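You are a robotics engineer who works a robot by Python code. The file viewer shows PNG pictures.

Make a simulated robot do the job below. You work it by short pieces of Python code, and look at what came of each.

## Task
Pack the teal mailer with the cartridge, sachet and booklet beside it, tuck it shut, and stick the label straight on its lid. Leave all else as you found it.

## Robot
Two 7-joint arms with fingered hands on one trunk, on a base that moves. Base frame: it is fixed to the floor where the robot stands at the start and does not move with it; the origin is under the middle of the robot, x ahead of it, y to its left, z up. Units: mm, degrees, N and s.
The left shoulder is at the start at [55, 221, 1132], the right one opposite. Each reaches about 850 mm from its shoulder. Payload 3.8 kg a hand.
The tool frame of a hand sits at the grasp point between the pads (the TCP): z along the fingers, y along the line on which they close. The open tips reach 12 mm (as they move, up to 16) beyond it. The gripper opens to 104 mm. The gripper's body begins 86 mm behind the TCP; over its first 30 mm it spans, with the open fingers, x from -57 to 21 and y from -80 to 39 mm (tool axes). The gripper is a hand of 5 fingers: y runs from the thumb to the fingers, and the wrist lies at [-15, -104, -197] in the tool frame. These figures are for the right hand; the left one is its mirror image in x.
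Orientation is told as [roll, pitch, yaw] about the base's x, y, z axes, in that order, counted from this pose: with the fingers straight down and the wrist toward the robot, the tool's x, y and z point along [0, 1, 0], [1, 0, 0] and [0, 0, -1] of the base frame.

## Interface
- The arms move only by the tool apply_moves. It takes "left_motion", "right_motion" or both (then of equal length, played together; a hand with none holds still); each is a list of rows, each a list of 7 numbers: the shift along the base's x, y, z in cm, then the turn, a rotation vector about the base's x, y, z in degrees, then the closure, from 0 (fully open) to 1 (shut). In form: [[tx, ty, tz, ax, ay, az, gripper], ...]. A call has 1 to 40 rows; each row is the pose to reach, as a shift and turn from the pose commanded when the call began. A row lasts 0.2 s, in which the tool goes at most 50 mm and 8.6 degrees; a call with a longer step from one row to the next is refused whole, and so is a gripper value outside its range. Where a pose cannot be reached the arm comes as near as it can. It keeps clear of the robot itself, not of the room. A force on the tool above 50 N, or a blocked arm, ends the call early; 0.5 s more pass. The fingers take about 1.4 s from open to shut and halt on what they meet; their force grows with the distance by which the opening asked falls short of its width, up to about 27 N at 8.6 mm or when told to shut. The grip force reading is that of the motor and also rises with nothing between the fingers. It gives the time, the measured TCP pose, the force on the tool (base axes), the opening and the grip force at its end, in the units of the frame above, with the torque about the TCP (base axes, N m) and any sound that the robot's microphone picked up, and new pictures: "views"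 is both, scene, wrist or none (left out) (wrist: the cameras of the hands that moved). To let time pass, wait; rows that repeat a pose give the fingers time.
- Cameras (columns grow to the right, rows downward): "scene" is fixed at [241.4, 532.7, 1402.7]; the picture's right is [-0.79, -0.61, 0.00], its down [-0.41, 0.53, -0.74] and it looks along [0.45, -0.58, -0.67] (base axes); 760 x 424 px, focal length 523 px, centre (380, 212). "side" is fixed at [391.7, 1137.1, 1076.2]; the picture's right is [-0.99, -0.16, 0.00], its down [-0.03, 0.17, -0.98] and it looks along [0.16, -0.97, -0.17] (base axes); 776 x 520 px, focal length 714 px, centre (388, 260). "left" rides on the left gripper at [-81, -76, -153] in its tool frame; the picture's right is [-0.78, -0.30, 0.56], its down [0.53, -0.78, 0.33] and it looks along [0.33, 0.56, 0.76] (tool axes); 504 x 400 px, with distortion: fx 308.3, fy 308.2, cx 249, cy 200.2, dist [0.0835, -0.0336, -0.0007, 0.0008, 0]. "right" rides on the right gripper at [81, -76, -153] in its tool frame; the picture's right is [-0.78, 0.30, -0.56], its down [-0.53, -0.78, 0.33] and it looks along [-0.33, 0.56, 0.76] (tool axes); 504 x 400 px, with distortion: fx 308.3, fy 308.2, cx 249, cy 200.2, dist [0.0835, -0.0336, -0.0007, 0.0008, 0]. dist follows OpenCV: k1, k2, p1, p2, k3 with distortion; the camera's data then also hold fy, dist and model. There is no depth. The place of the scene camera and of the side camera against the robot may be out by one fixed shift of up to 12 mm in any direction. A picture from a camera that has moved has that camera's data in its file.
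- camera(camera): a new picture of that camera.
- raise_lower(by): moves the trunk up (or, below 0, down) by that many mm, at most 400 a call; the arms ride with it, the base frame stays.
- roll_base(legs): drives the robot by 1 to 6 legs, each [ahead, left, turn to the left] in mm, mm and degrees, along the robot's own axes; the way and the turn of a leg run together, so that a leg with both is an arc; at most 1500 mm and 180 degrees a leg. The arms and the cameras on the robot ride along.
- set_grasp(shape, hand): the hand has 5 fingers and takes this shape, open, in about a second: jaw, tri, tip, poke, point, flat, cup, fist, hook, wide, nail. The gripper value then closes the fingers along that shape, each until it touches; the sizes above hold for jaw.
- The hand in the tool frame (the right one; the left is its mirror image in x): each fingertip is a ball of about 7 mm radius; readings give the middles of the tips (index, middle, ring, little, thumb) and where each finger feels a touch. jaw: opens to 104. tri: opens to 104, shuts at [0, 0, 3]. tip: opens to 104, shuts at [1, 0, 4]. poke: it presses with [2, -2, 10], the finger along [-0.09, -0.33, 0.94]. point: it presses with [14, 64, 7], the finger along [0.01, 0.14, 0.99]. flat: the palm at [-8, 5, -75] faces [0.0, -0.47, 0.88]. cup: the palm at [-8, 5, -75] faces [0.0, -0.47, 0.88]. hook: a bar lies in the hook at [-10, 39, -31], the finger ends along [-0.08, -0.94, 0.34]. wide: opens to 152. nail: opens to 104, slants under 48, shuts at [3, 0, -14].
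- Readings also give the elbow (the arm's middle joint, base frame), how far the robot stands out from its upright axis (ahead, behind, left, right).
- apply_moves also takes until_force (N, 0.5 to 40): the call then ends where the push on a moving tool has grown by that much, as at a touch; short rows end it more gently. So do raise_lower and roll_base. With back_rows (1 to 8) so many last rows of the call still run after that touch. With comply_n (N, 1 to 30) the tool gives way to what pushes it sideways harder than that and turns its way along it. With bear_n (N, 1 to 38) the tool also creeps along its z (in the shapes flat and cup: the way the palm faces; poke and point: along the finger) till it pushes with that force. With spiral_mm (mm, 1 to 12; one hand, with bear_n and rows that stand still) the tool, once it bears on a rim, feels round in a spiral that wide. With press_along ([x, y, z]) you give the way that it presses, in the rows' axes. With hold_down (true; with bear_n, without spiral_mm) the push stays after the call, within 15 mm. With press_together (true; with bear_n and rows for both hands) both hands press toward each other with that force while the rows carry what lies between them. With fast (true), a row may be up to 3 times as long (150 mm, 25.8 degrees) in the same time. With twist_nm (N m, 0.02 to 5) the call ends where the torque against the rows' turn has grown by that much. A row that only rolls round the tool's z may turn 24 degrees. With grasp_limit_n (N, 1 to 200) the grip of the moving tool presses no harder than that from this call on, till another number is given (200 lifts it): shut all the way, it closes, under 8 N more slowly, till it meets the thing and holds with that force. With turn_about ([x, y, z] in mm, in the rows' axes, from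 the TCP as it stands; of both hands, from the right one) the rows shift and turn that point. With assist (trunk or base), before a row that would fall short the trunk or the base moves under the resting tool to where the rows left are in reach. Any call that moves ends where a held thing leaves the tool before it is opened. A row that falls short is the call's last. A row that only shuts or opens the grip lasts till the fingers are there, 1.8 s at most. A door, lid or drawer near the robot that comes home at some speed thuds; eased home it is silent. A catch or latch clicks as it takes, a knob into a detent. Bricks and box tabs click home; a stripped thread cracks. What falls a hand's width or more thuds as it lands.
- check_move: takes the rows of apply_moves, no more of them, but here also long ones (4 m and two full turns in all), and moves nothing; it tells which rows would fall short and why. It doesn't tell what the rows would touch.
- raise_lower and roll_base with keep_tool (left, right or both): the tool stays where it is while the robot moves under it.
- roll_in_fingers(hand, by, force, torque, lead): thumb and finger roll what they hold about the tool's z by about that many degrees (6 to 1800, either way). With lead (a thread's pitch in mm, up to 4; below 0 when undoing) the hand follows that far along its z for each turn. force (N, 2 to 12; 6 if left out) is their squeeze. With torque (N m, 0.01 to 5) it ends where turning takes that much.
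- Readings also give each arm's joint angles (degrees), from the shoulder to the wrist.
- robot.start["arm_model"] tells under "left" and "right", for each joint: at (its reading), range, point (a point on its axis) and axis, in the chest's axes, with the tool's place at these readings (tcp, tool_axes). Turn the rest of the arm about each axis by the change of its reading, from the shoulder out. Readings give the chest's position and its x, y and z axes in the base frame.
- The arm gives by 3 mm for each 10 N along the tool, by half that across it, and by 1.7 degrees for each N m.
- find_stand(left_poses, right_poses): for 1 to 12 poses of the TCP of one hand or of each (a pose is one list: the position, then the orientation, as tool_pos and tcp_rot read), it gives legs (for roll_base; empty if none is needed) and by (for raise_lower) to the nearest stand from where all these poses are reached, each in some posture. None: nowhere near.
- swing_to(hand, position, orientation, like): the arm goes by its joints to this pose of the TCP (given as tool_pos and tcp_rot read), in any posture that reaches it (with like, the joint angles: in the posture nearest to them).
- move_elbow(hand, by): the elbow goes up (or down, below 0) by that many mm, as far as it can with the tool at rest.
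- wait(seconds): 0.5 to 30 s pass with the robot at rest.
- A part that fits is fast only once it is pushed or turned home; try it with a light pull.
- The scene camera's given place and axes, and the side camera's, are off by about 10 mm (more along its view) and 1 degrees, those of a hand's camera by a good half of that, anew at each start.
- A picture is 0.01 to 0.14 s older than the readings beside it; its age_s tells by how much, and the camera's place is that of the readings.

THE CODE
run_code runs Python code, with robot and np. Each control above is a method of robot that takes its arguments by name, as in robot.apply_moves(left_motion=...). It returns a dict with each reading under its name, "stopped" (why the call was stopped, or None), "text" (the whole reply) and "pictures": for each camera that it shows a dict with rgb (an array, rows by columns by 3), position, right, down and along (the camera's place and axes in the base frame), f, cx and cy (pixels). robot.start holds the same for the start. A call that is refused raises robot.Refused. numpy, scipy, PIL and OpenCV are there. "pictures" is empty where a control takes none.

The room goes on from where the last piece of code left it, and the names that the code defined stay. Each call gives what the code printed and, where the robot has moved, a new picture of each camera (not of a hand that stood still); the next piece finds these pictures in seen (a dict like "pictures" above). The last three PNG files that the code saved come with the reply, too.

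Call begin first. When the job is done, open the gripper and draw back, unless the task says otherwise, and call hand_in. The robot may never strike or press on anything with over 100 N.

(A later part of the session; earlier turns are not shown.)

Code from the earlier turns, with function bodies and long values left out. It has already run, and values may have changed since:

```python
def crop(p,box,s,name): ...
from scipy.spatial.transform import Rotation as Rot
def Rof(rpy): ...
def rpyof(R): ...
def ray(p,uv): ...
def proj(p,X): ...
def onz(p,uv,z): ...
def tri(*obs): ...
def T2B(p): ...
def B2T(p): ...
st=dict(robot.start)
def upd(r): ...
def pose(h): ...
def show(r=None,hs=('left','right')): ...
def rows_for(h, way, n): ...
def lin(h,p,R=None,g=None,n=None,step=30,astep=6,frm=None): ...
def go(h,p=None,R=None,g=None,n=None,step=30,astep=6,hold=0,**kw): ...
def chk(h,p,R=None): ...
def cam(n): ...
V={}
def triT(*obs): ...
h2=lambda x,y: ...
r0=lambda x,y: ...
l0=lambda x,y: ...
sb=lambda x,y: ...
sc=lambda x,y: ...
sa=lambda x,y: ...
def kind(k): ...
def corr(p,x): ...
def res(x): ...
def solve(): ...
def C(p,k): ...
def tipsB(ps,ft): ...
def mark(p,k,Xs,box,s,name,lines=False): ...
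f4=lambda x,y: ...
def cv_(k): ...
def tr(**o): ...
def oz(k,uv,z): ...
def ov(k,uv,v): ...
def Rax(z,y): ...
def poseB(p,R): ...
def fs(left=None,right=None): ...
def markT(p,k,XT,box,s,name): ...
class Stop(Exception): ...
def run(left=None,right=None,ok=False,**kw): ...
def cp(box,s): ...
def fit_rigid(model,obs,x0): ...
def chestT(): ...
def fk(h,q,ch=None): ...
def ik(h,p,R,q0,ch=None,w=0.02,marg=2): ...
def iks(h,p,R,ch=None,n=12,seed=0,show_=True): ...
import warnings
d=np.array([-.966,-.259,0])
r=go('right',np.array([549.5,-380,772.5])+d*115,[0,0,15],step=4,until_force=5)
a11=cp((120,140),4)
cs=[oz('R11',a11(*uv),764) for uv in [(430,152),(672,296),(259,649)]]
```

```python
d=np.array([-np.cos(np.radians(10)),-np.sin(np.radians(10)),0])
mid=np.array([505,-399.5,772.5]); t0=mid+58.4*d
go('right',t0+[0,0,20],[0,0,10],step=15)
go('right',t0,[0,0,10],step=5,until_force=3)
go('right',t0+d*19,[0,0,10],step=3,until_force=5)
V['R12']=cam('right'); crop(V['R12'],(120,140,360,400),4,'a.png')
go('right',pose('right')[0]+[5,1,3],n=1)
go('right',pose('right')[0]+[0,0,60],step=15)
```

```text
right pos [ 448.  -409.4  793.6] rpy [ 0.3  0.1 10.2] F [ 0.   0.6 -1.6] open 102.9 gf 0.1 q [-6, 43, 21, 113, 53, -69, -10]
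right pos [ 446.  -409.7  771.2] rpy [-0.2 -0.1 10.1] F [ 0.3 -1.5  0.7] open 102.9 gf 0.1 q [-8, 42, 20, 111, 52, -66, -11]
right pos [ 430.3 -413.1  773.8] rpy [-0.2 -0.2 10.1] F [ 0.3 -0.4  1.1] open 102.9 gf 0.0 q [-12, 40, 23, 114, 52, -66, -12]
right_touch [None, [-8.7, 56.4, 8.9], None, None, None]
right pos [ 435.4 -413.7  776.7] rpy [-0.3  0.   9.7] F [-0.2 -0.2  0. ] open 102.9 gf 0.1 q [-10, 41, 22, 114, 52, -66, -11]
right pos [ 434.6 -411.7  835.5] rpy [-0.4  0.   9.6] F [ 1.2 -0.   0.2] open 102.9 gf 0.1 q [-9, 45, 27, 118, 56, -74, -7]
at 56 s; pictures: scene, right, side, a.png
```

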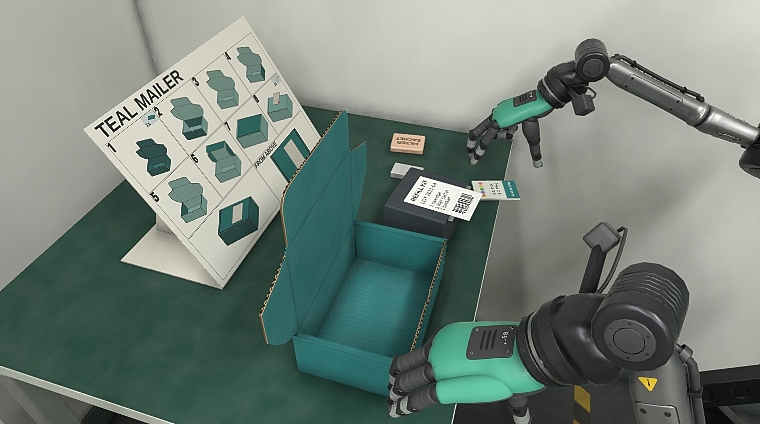

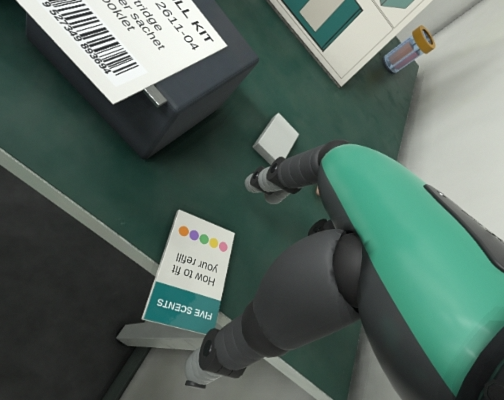

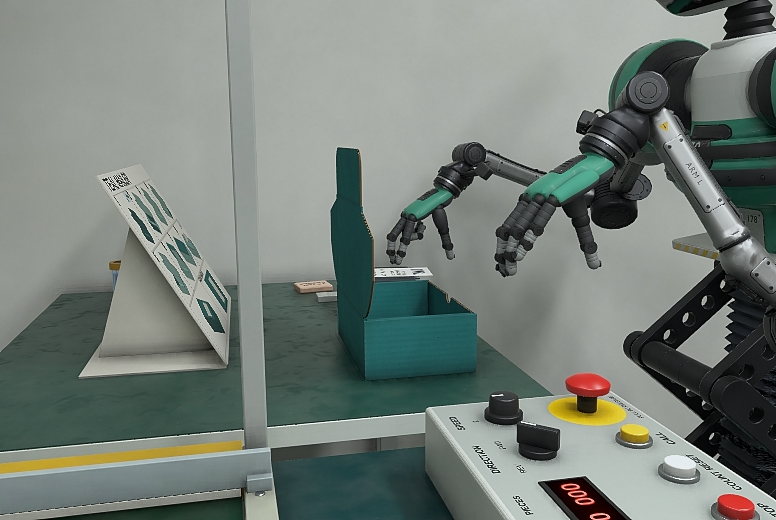

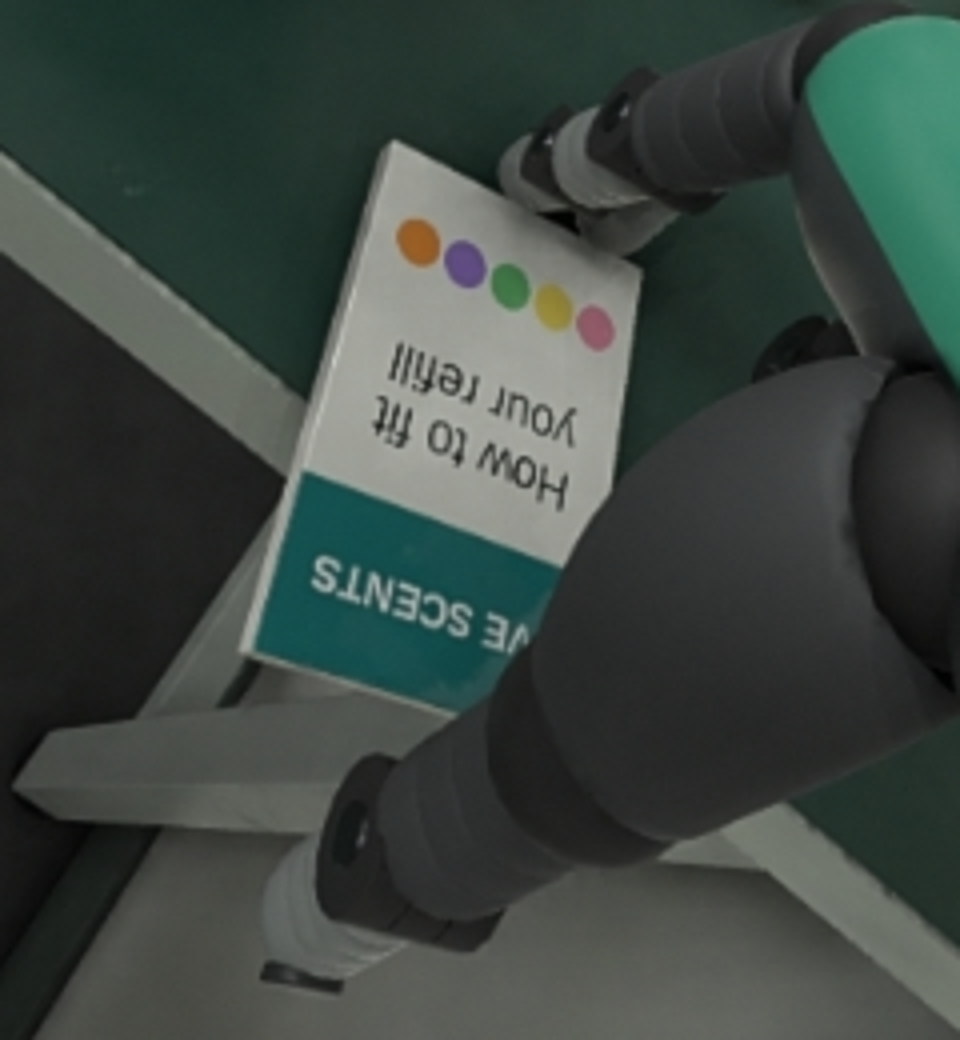

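```python
V['R13']=seen['right']
cs=[oz('R12',a11(*uv),764) for uv in [(395,140),(641,267),(251,650)]];print(cs)
print([oz('R13',uv,764) for uv in [(178,209),(235,231),(143,319),(212,335)]])
go('right',[385,-420,830],[0,-30,3],step=15,astep=5); print(st['stands out'],B2T(st['right_elbow']))
go('right',[365,-420,790],[0,-60,3],step=15,astep=5); print(st['stands out'],B2T(st['right_elbow']))
chk('right',[370,-420,762],[0,-85,3])
```

```text
[array([ 471.5, -373.8,  764. ]), array([ 490.1, -425.4,  764. ]), array([ 390.7, -402.1,  764. ])]
[array([ 471.1, -370.4,  764. ]), array([ 491.8, -422.5,  764. ]), array([ 390.7, -399.7,  764. ]), array([ 409.4, -450.4,  764. ])]
right pos [ 385.5 -420.6  831.5] rpy [ -0.2 -29.9   3.2] F [-0.3 -0.6  0.4] open 102.9 gf 0.1 q [-30, 15, 42, 129, 69, -42, -36]
[486.0, 356.0, 334.0, 497.0] [-101.8 -312.6  899.3]
right pos [ 363.1 -417.9  790. ] rpy [ -0.3 -60.3   3.4] F [-0.7  0.5 -0.6] open 102.9 gf 0.1 q [-26, -1, 41, 108, 132, -46, -111]
[486.0, 356.0, 334.0, 495.0] [ -93.5 -230.   882.1]
every row is in reach
right fingertips at the last pose, as now bent (base frame): [[500.0, -254.0, 818.0], [508.0, -270.0, 820.0], [455.0, -310.0, 760.0], [454.0, -323.0, 759.0], [493.0, -266.0, 703.0]]
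at 59 s; pictures: scene, right, side
```

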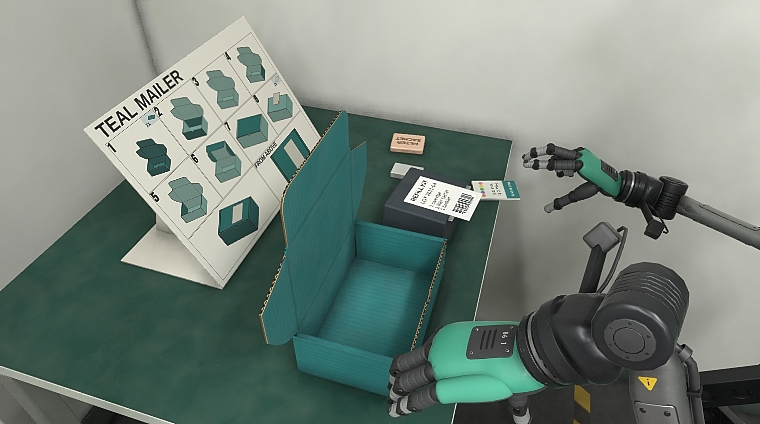

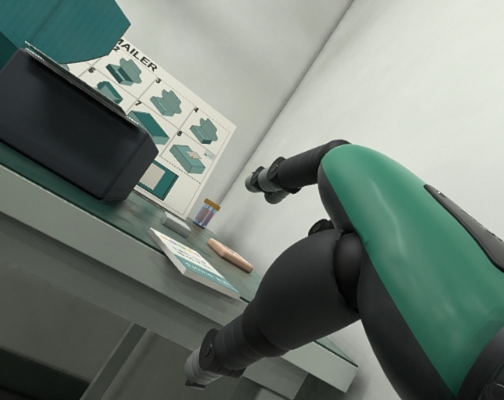

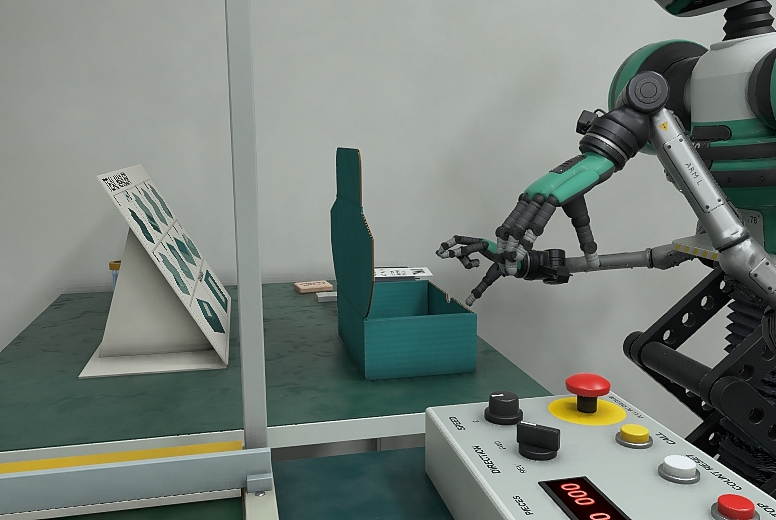

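```python
go('right',[365,-417,762],[0,-80,3],g=0.7,step=10,astep=4,hold=3,grasp_limit_n=200); print(st['right_fingertips'])
go('right',[385,-416,762],[0,-80,3],step=5,until_force=2)
def tipsT(h):
    ps=pose(h); return np.array([ps[0]+ps[1]@np.array(f) for f in st[h+'_fingertips']])
print(tipsT('right'))
p=cam('right'); markT(p,'right',cs+list(tipsT('right')),(130,150,380,400),4,'a.png')
```

```text
right pos [ 366.5 -419.4  761.9] rpy [  0.8 -79.8   2.2] F [ 0.6 -0.   0.2] open 30.4 gf 0.1 q [-14, -2, 42, 84, 149, -70, -132]
[[8.9, 22.5, 3.7], [-8.9, 21.8, 4.3], [-25.5, -5.8, -55.2], [-37.2, -8.2, -61.6], [-0.2, -24.2, 2.7]]
right pos [ 385.1 -416.2  761. ] rpy [  0.9 -79.7   2.2] F [ 0.5 -0.4  0.7] open 32.1 gf 0.1 q [-12, -1, 40, 83, 149, -68, -134]
[[ 392.3 -407.   782.5]
 [ 393.7 -424.7  781.7]
 [ 331.2 -444.7  765.1]
 [ 325.1 -456.7  763.8]
 [ 383.5 -416.5  736.7]]
at 62 s; pictures: scene, right, side, a.png
```

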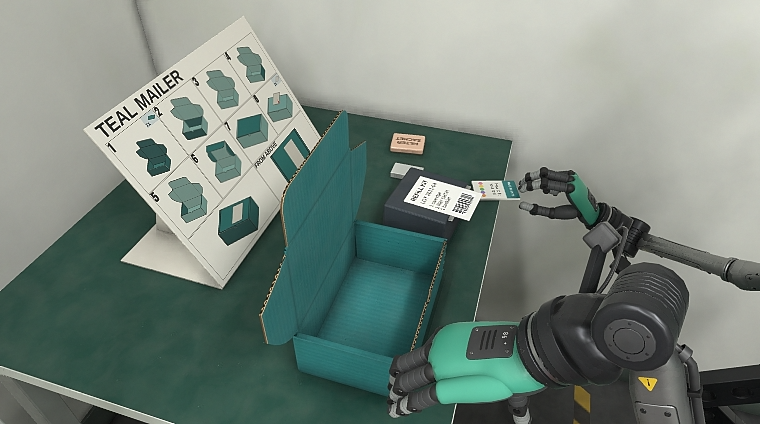

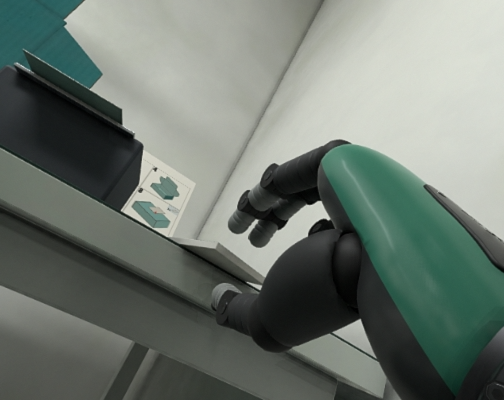

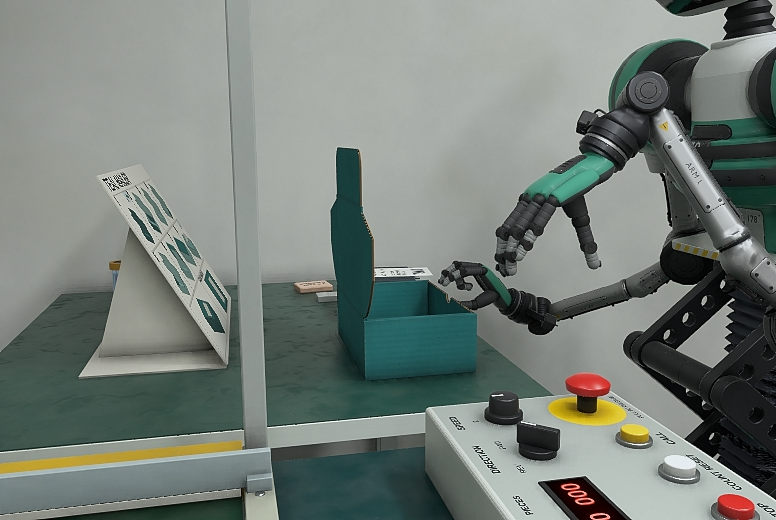

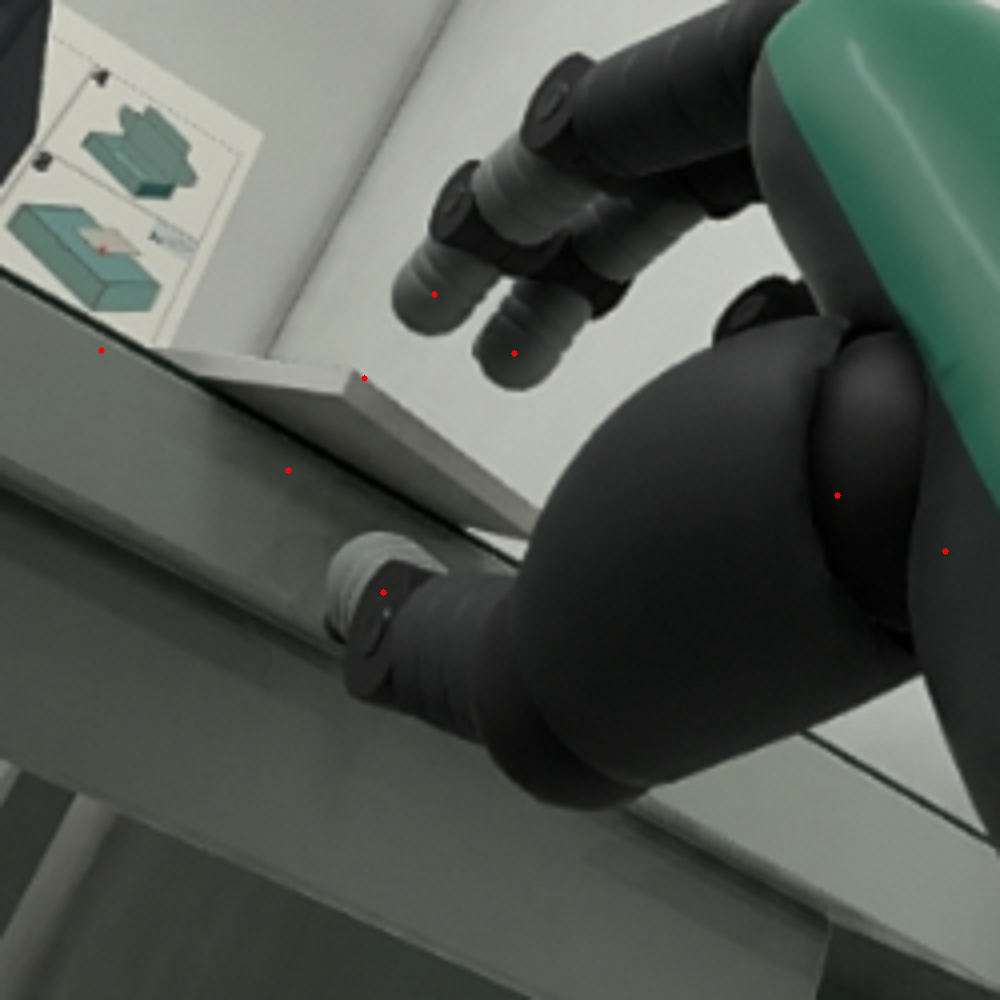

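```python
r=go('right',[412,-416,763],[0,-80,3],step=4,until_force=2)
r=run(right=lin('right',None,None,1.0,n=1)*3,grasp_limit_n=12); print(tipsT('right'))
r=go('right',pose('right')[0]+[0,0,20],step=5)
```

```text
right pos [ 410.9 -415.7  763.4] rpy [ -1.3 -80.4   4.5] F [-0.3  0.1  0.6] open 32.1 gf 0.0 q [-8, 0, 39, 80, 148, -67, -134]
right pos [ 412.6 -415.4  765.2] rpy [ -1.3 -80.5   4.5] F [0.9 0.2 2.2] open 2.2 gf 12.0 q [-8, 0, 39, 80, 148, -67, -134]
right_touch [[9.6, 0.6, 4.6], [-10.3, 1.5, 5.4], None, None, [-0.6, -4.8, 1.2]]
[[ 417.2 -406.1  769.2]
 [ 418.8 -425.5  770.2]
 [ 350.8 -443.7  768.8]
 [ 346.4 -454.5  768.3]
 [ 413.3 -415.   754.7]]
right pos [ 411.9 -415.8  785.3] rpy [ -1.3 -80.4   4.5] F [ 0.3 -0.3  0.1] open 2.0 gf 11.6 q [-10, 0, 39, 86, 149, -63, -132]
right_touch [[9.0, 0.2, 3.1], [-10.1, 0.2, 3.7], None, None, [0.2, -5.3, 2.2]]
at 68 s; pictures: scene, right, side
```

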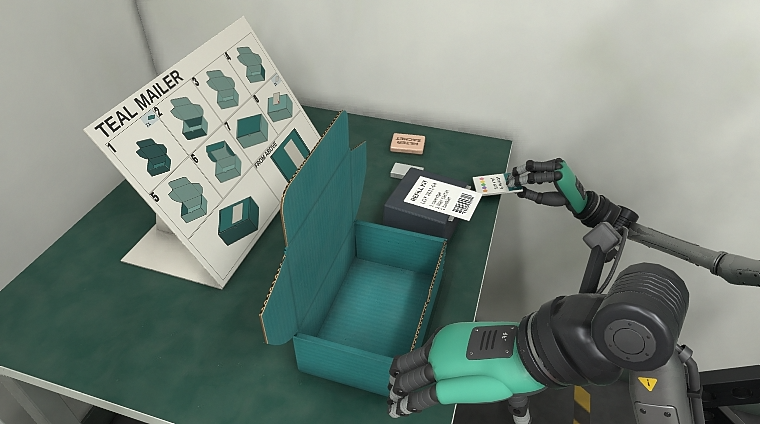

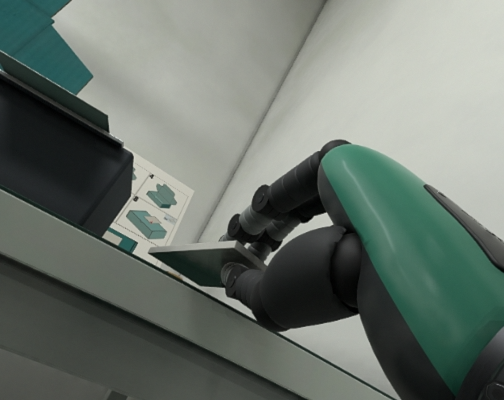

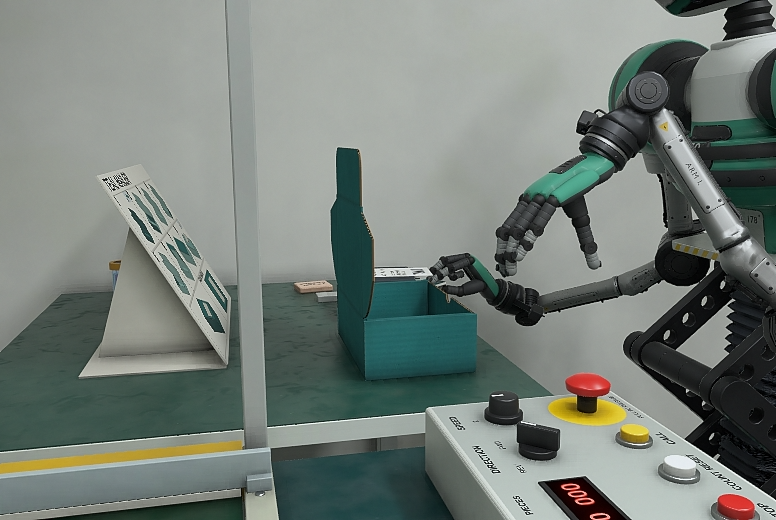

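```python
go('right',[420,-416,860],[0,-60,3],step=10,astep=3); print(st['stands out'],B2T(st['right_elbow']))
go('right',[500,-405,900],[0,-25,10],step=10,astep=3); print(st['stands out'],B2T(st['right_elbow']))
chk('right',[540,-200,950],[0,-15,60])
```

```text
right pos [ 420.  -414.8  857.6] rpy [ -0.1 -60.    3.1] F [-0.4  1.3  0.2] open 2.3 gf 11.9 q [-29, 13, 34, 118, 137, -26, -106]
right_touch [[8.6, -0.4, 4.3], [-10.1, 1.2, 4.5], None, None, [-0.2, -5.2, 1.6]]
[486.0, 356.0, 334.0, 489.0] [-100.9 -301.3  895.8]
right pos [ 500.3 -404.4  900.2] rpy [  0.3 -24.6  10. ] F [ 0.7  0.3 -0.6] open 2.0 gf 12.4 q [-20, 55, 31, 118, 65, -40, -3]
right_touch [[9.1, 0.4, 3.3], [-10.5, -0.2, 3.9], None, None, [0.4, -6.0, 1.7]]
[536.0, 356.0, 334.0, 539.0] [   1.7 -471.5  984.8]
every row is in reach
right fingertips at the last pose, as now bent (base frame): [[568.0, 8.0, 948.0], [587.0, 5.0, 948.0], [597.0, -25.0, 1013.0], [608.0, -29.0, 1018.0], [575.0, -9.0, 946.0]]
at 73 s; pictures: scene, right, side
```

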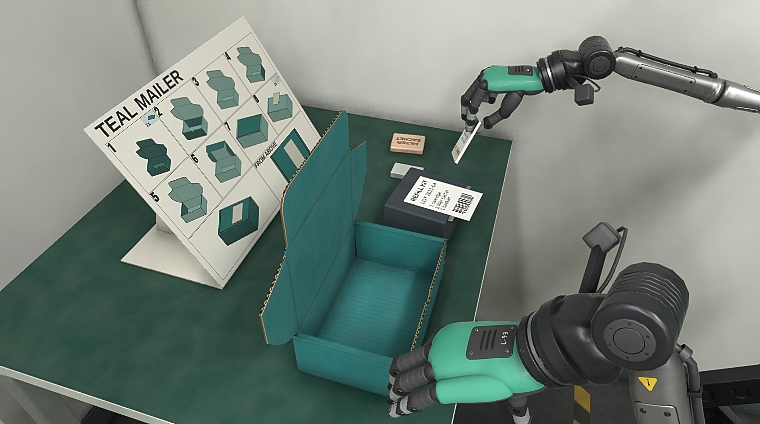

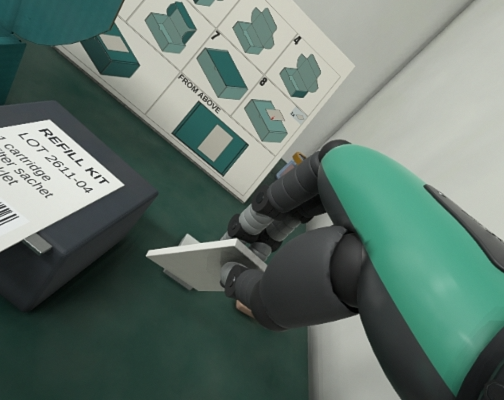

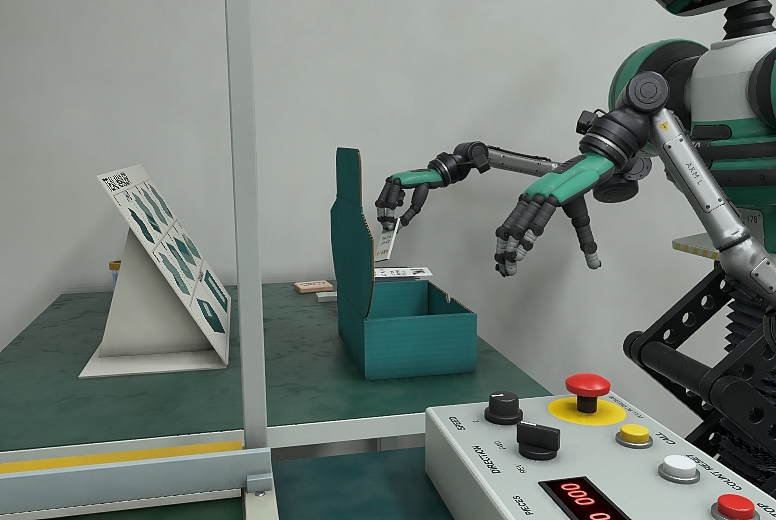

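```python
V['R14']=seen['right'];V['S14']=seen['scene'];V['D14']=seen['side']
ps=pose('right')
c1=tr(R14=(146,253),S14=(456,163),D14=(376,260));c2=tr(R14=(236,239),S14=(476,130),D14=(390,219)); print(c1,c2)
print('tool',ps[1].T@(c1[0]-ps[0]),ps[1].T@(c2[0]-ps[0]))
go('right',[500,-380,940],[0,-22,20],step=15,astep=3)
go('right',[520,-200,945],[0,-20,55],step=15,astep=3); print(st['stands out'],B2T(st['right_elbow']))
go('right',[540,-20,930],[0,-20,80],step=15,astep=3); print(st['stands out'],B2T(st['right_elbow']))
```

```text
(array([ 524.8, -365.4,  838.1]), [6.4, 9.1, 12.7]) (array([ 497.9, -392. ,  909.3]), [2.2, 10.5, 8.9])
tool [33.8  2.2 69.5] [12.7  3.6 -8.3]
right pos [ 499.5 -381.2  941.6] rpy [ -0.5 -22.2  20. ] F [ 0.5 -0.2  0.7] open 2.7 gf 12.1 q [-18, 63, 34, 118, 80, -45, -12]
right_touch [[7.7, -1.5, 3.9], [-8.7, 0.2, 3.3], None, None, [0.5, -4.8, 2.0]]
right pos [ 518.4 -200.8  944. ] rpy [  0.3 -20.1  54.9] F [ 0.2 -0.1 -0.1] open 1.4 gf 12.0 q [35, 62, -21, 110, 96, -55, -31]
right_touch [[7.8, -0.1, 4.1], [-7.9, 0.0, 3.2], None, None, [1.6, -4.9, 1.8]]
[567.0, 356.0, 334.0, 551.0] [ 145.4 -472.1 1010.2]
right pos [542.6 -18.7 927.8] rpy [ -0.1 -20.   80.1] F [ 0.  -0.4 -0.2] open 1.5 gf 12.0 q [57, 30, -40, 91, 90, -68, -43]
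right_touch [[7.6, -0.7, 4.1], [-8.1, 0.0, 2.3], None, None, [1.0, -5.5, 2.4]]
[603.0, 356.0, 334.0, 432.0] [ 263.2 -352.7  973.7]
at 80 s; pictures: scene, right, side
```

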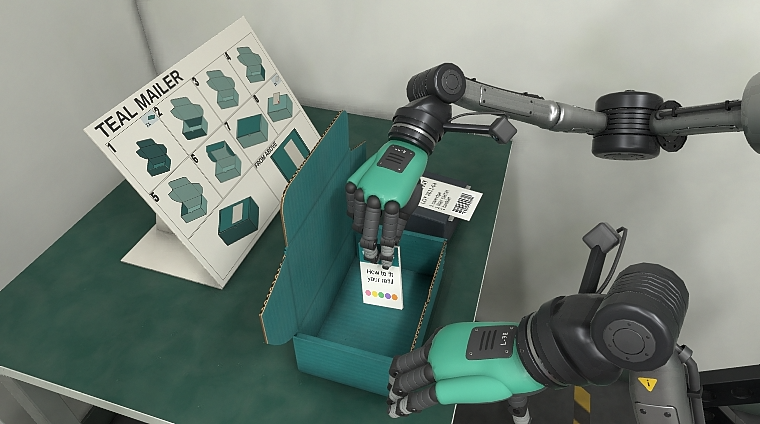

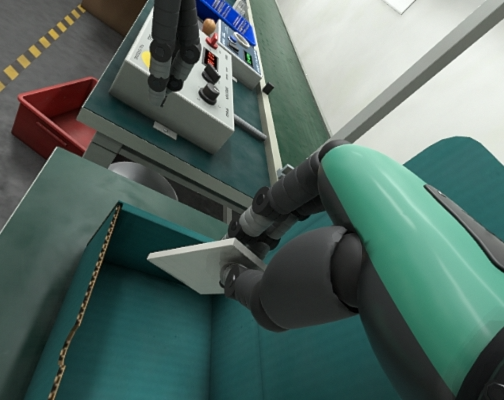

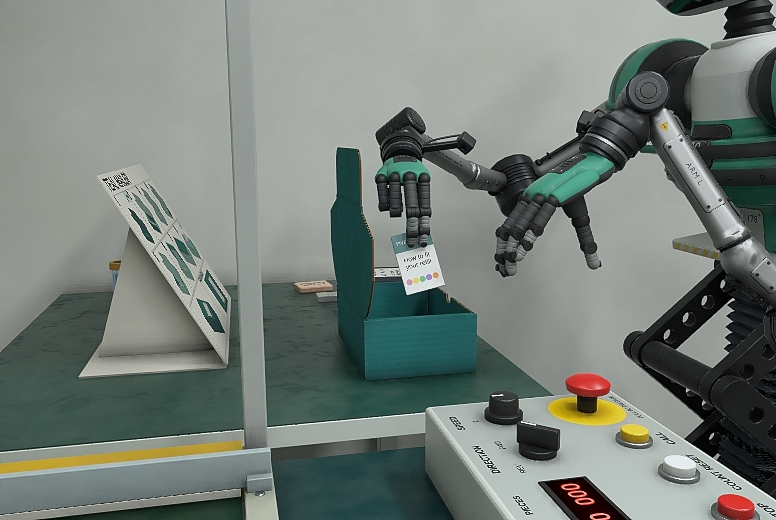

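```python
V['R15']=seen['right'];V['S15']=seen['scene'];V['D15']=seen['side']
ps=pose('right')
c1=tr(R15=(147,256),S15=(403,309),D15=(445,283));c2=tr(S15=(363,303),D15=(407,294)); print(c1,c2)
e1=ps[1].T@(c1[0]-ps[0]);e2=ps[1].T@(c2[0]-ps[0]);print('tool',e1,e2)
Rp=Rot.from_euler('y',-12,degrees=True).as_matrix()@Rof([0,-22,85])
print(rpyof(Rp),Rp@e1,Rp@e2,'wrist',Rp@[-15,-104,-197],'cam',Rp@[81,-76,-153],'little',Rp@[-58,30,-60])
```

```text
(array([507.3,   4.7, 867.3]), [1.7, 2.2, 2.4]) (array([562.3,   6.7, 856.8]), [0.4, 0.4])
tool [38.9 -4.7 62.6] [-14.9   2.4  76.5]
[-13.  -22.5  89.9] [-23.9  22.4 -66.2] [ 31.7  29.5 -64.8] wrist [ -29.8 -170.9  140.6] cam [-113.4 -120.2   91.8] little [43.1  0.3 77.5]
at 80 s; pictures: none, as the robot has not moved
```

```python
go('right',[559,2,880],Rp,step=10,astep=3)
r=go('right',[559,2,822],Rp,step=4,until_force=1.5)
p0=pose('right')[0]; print(p0)
Rp2=Rot.from_euler('x',10,degrees=True).as_matrix()@Rp
piv=p0+[0,26,-65.5]; w=[]
for i in range(1,9):
    a=np.radians(21.6+i*2.5)
    w.append((piv+[0,-70.5*np.sin(a),70.5*np.cos(a)],Rot.from_euler('x',i*1.25,degrees=True).as_matrix()@Rp,1.0))
r=run(right=w,until_force=5)
```

```text
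right pos [557.    1.1 882.2] rpy [-12.9 -22.5  89.8] F [-0.7 -0.1  0.5] open 1.5 gf 11.8 q [53, 28, -41, 88, 90, -60, -62]
right_touch [[8.0, 0.0, 4.0], [-7.7, -0.2, 2.7], None, None, [1.1, -5.1, 2.3]]
STOPPED: stopped in row 16 (right hand): the force on the tool changed by as much as was asked; the commanded pose now lies on the row's line, as far along as the tool got
right pos [559.    1.8 830.9] rpy [-12.8 -22.5  89.8] F [-0.4  0.   0.6] open 1.4 gf 12.1 q [49, 26, -42, 83, 90, -58, -69]
right_touch [[7.9, 0.6, 4.0], [-8.8, 0.2, 2.6], None, None, [0.8, -5.0, 1.6]]
[559.    1.8 830.9]
right pos [560.1 -19.4 819.9] rpy [-13.1 -32.6  89.7] F [ 0.  -1.9  3.4] open 1.6 gf 12.6 q [42, 26, -34, 79, 101, -59, -82]
right_touch [[9.2, 0.4, 4.9], [-8.7, -0.5, 3.6], None, None, [-0.4, -5.8, 2.2]]
at 88 s; pictures: scene, right, side
```

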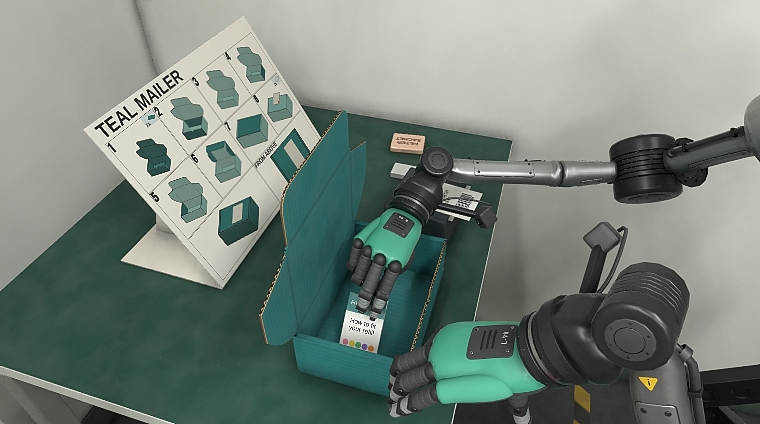

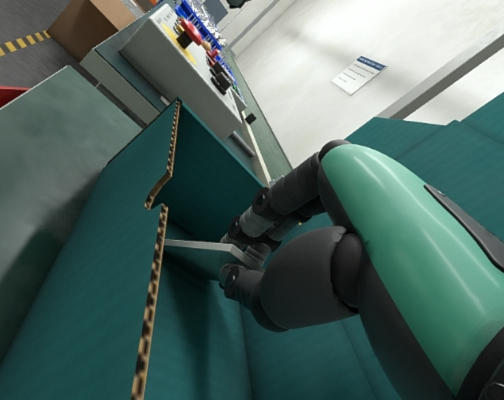

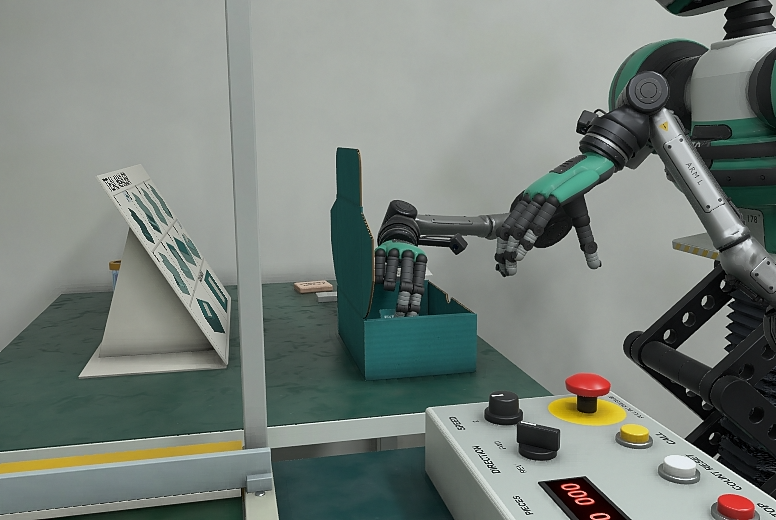

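```python
p0,Rn=pose('right')
run(right=[(p0,Rn,g) for g in (0.9,0.8,0.7,0.6,0.5)])
go('right',p0+[0,-25,3],Rp,step=4,astep=2)
go('right',p0+[0,-35,90],Rp,step=15)
go('right',[500,-150,930],[0,0,30],step=25,g=0); print(st['stands out'],B2T(st['right_elbow']))
```

```text
right pos [561.  -18.2 817.2] rpy [-13.1 -32.4  89.8] F [0.3 0.8 0.1] open 51.4 gf 0.1 q [42, 26, -34, 79, 101, -59, -82]
right pos [559.9 -45.1 823.4] rpy [-13.  -22.9  90.1] F [-0.1  0.5 -0.2] open 52.3 gf 0.1 q [46, 30, -38, 83, 94, -61, -74]
right pos [560.3 -55.9 910.8] rpy [-13.2 -22.4  90.2] F [ 0.2 -0.6 -0.8] open 52.3 gf 0.0 q [53, 34, -36, 90, 95, -66, -64]
right pos [ 499.  -148.   929.5] rpy [ 0.3 -0.1 29.5] F [-0.4 -0.4 -0.3] open 97.2 gf 0.1 q [52, 51, -38, 120, 58, -79, 21]
[574.0, 356.0, 334.0, 516.0] [ 208.  -438.  1004.8]
at 97 s; pictures: scene, right, side
```

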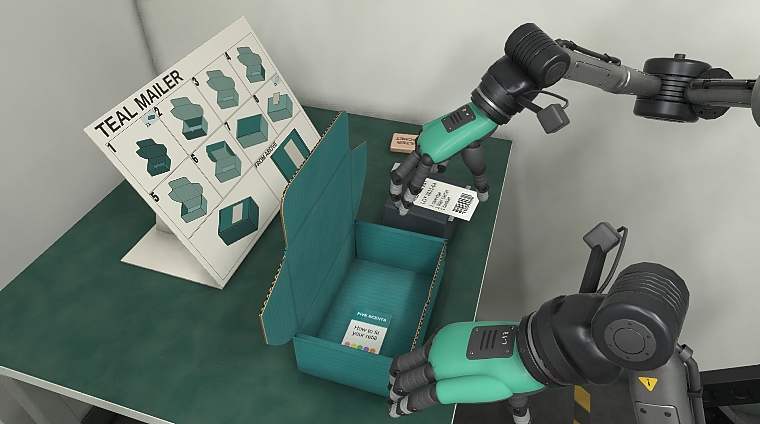

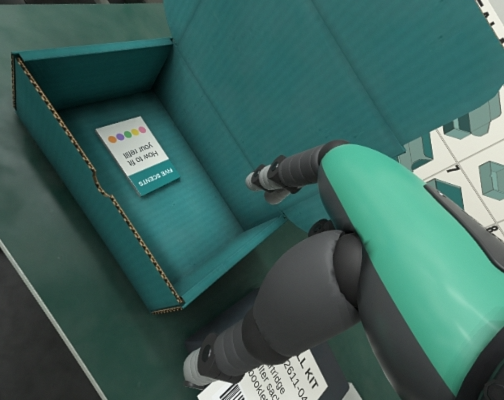

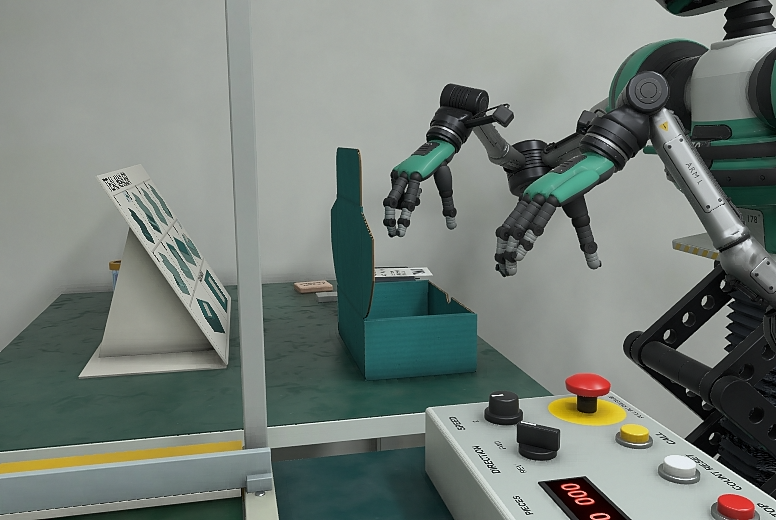

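```python
V['R16']=seen['right']
print('booklet',[oz('R16',uv,768) for uv in [(96,128),(140,116),(180,176),(140,196)]])
print('table right edge',[oz('R4',h2(*uv),759.5) for uv in [(784,10),(757,300),(716,799)]],[oz('R3',h2(*uv),759.5) for uv in [(735,130),(710,280),(650,680),(636,799)]])
print('baseboard',[oz('S',uv,0) for uv in [(475,343),(582,372)]],'top',[oz('S',uv,100) for uv in [(476,320),(582,347)]])
print('sachet',[oz('R4',h2(*uv),774) for uv in [(607,247)]],[oz('R9',uv,774) for uv in [(287,148),(308,224)]])
Rs=Rof([-15,0,9])
for k in ('R3','R5','R6'):
    pass
r=upd(robot.move_elbow(hand='right',by=-90)); show(r,['right'])
go('right',[540,-330,900],[-10,0,9],step=25); print(st['stands out'],B2T(st['right_elbow']))
go('right',[600,-480,850],Rs,step=20); print(st['stands out'],B2T(st['right_elbow']))
V['R17']=cam('right'); crop(V['R17'],(120,120,400,400),3.5,'a.png')
```

```text
booklet [array([538.2,  29.6, 768. ]), array([591.8,  30.6, 768. ]), array([594.2, -53.3, 768. ]), array([538.5, -55.6, 768. ])]
table right edge [array([1150.2, -587.9,  759.5]), array([ 750.2, -600. ,  759.5]), array([ 467.2, -603.5,  759.5])] [array([1152.3, -589.1,  759.5]), array([ 925.4, -593.9,  759.5]), array([ 594.7, -600.4,  759.5]), array([ 538. , -602.9,  759.5])]
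baseboard [array([ 413.4, -606.9,    0. ]), array([  86.7, -609. ,    0. ])] top [array([ 425.5, -617.2,  100. ]), array([ 112.9, -621.6,  100. ])]
sachet [array([ 670.5, -474.1,  774. ])] [array([ 669.4, -474.1,  774. ]), array([ 611.2, -536. ,  774. ])]
right pos [ 498.8 -148.1  929.5] rpy [ 0.5 -0.1 29.7] F [ 0.7 -0.2 -0.4] open 97.2 gf 0.1 q [37, 29, -16, 120, 42, -96, 7]
right pos [ 540.4 -330.8  900.6] rpy [-10.1   0.3   9. ] F [-0.3 -0.3 -0.1] open 97.2 gf 0.0 q [30, 40, -5, 112, 34, -89, 4]
[618.0, 356.0, 334.0, 483.0] [ 164.6 -408.3  934.3]
right pos [ 601.3 -479.7  848.8] rpy [-15.1  -0.2   9.4] F [-1.1  0.4 -0.2] open 97.2 gf 0.0 q [36, 44, -3, 83, 38, -70, -17]
[678.0, 356.0, 334.0, 518.0] [ 177.8 -423.   954.8]
at 104 s; pictures: scene, right, side, a.png
```

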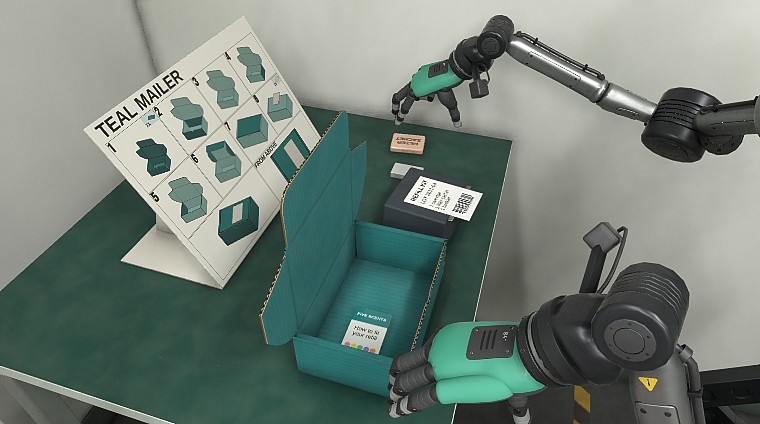

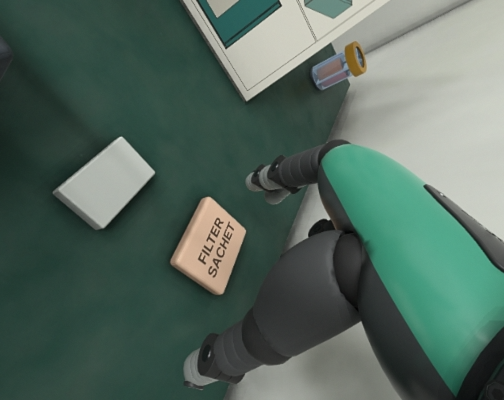

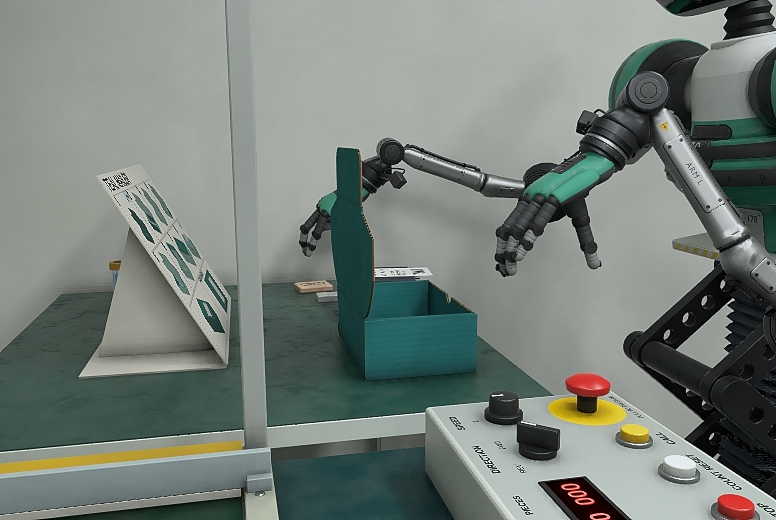

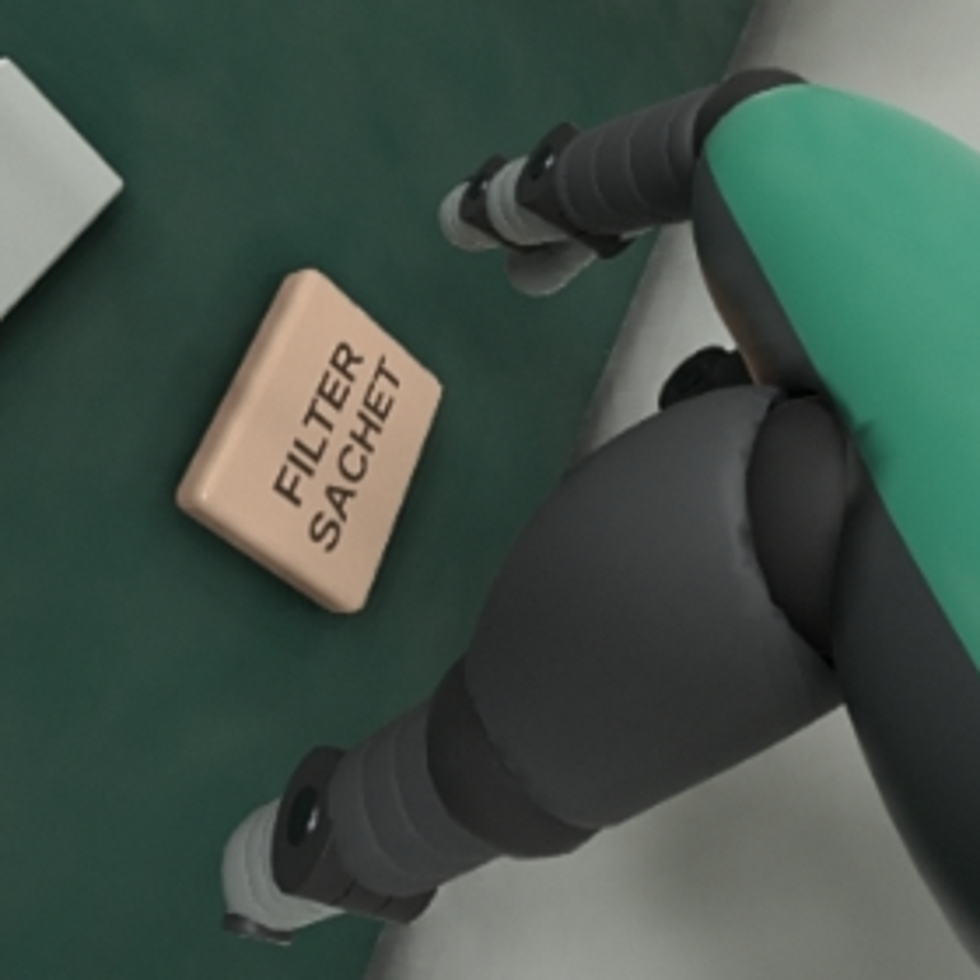

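```python
a17=cp((120,120),3.5)
print('top',tr(R17=a17(310,268),R4=h2(607,246),S=sb(528,195)),tr(R17=a17(443,386),S=sb(541,152)),tr(R17=a17(362,612),S=sb(649,160)))
cs=np.array([oz('R17',a17(*uv),772) for uv in [(308,264),(446,386),(360,617),(196,502)]]); print(cs,cs.mean(0))
dl=(cs[0]+cs[1]-cs[2]-cs[3])/2; print(np.linalg.norm(dl),np.degrees(np.arctan2(dl[1],dl[0])))
sc_=cs.mean(0); ya=float(np.degrees(np.arctan2(dl[1],dl[0])))
Rs=Rof([-6,0,ya])
go('right',[sc_[0],sc_[1],800],Rs,g=0.08,step=15); print(st['stands out'])
r=go('right',[sc_[0],sc_[1],772],Rs,step=4,until_force=2)
print(tipsT('right'))
```

```text
top (array([ 672.3, -473.5,  773.3]), [1.7, 0.8, 1.5]) (array([ 681.8, -527.9,  771.3]), [0.5, 0.5]) (array([ 614.3, -538.3,  773.2]), [0.1, 0.1])
[[ 672.2 -471.3  772. ]
 [ 682.7 -528.7  772. ]
 [ 613.7 -539.4  772. ]
 [ 604.8 -483.6  772. ]] [ 643.4 -505.8  772. ]
69.16277900720883 9.571275306103447
right pos [ 642.3 -504.6  800.8] rpy [-6.   0.1  9.3] F [0.  0.  0.4] open 93.6 gf 0.1 q [51, 38, -6, 53, 45, -63, -32]
[720.0, 356.0, 334.0, 564.0]
right pos [ 644.  -507.4  771.5] rpy [-6.2  0.   9.3] F [-0.3  0.3  0.6] open 93.6 gf 0.1 q [51, 36, -6, 48, 45, -59, -35]
[[ 697.  -489.5  767.1]
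 [ 699.9 -507.8  768.6]
 [ 640.  -527.4  828.9]
 [ 640.5 -537.5  837.1]
 [ 588.9 -516.7  769.6]]
at 110 s; pictures: scene, right, side
```

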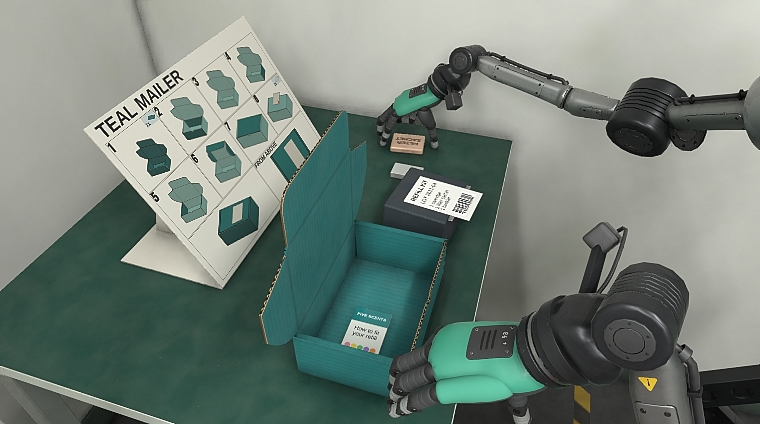

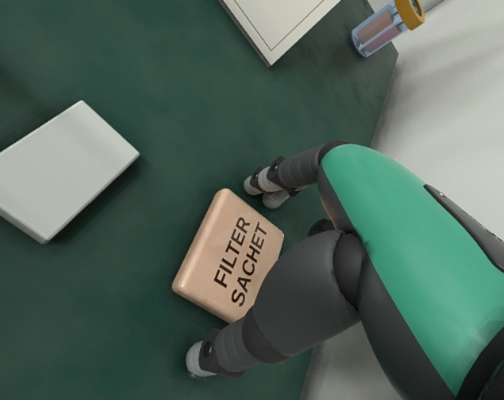

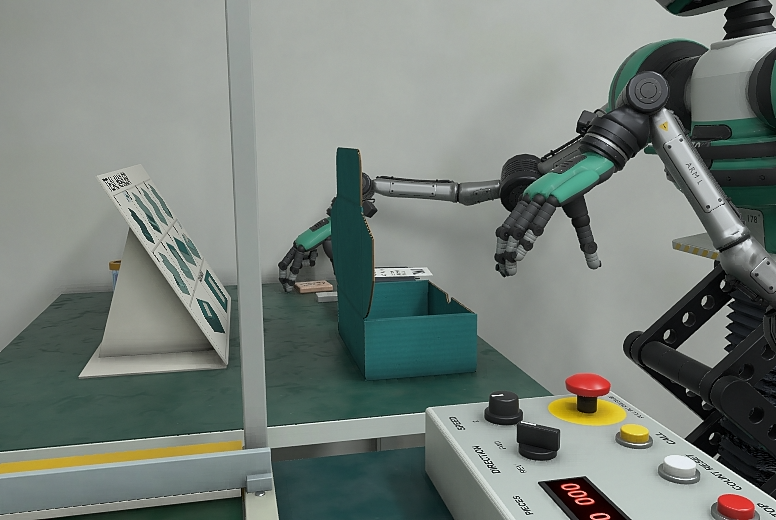

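```python
r=run(right=lin('right',None,None,1.0,n=1)*3,grasp_limit_n=10); print(st['right_fingertips'])
p0=pose('right')[0]
go('right',p0+[0,0,12],step=4)
go('right',p0+[-60,0,14],step=15)
go('right',p0+[-110,30,16],step=20); print(st['right_fingertips'])
r=upd(robot.wait(seconds=2)); show(r,['right'])
```

```text
right pos [ 643.5 -506.4  771.6] rpy [-6.2 -0.1  9.3] F [-1.1  0.2  1.3] open 64.6 gf 10.3 q [51, 36, -6, 48, 45, -59, -35]
right_touch [[9.9, 35.1, 6.5], [-9.0, 34.0, 4.0], None, None, [0.3, -35.4, 2.8]]
[[9.5, 39.1, 4.2], [-9.5, 39.1, 3.9], [-24.8, -7.6, -59.2], [-36.0, -8.0, -64.9], [0.6, -41.5, 2.9]]
right pos [ 642.3 -506.3  783.8] rpy [-6.2  0.   9.3] F [ 0.1 -0.6 -0.3] open 64.2 gf 10.1 q [51, 37, -6, 50, 45, -60, -34]
right_touch [[8.6, 34.4, 4.7], [-9.0, 34.2, 3.7], None, None, [0.1, -36.2, 3.8]]
right pos [ 584.5 -506.8  784.5] rpy [-6.4 -0.1  9.2] F [ 0.3 -0.2  0. ] open 63.9 gf 9.8 q [33, 43, 1, 71, 49, -64, -27]
right_touch [[9.0, 33.7, 4.4], [-8.5, 34.4, 4.3], None, None, [-0.1, -36.6, 2.6]]
right pos [ 531.6 -476.5  789.5] rpy [-6.3 -0.1  9.3] F [-1.  -0.1  0. ] open 63.9 gf 10.0 q [16, 45, 9, 90, 49, -66, -18]
right_touch [[9.3, 34.2, 4.0], [-9.0, 33.9, 4.2], None, None, [-0.7, -36.1, 2.7]]
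[[7.7, 38.7, 4.1], [-9.5, 39.1, 3.9], [-24.8, -4.8, -65.6], [-37.0, -6.1, -69.3], [0.6, -41.5, 2.9]]
right pos [ 532.  -476.5  789.3] rpy [-6.2  0.   9.3] F [0.4 0.2 0.4] open 63.9 gf 10.7 q [16, 45, 9, 90, 49, -66, -18]
right_touch [[8.5, 34.0, 4.2], [-9.2, 34.0, 3.6], None, None, [0.1, -36.1, 2.6]]
at 117 s; pictures: scene, right, side
```

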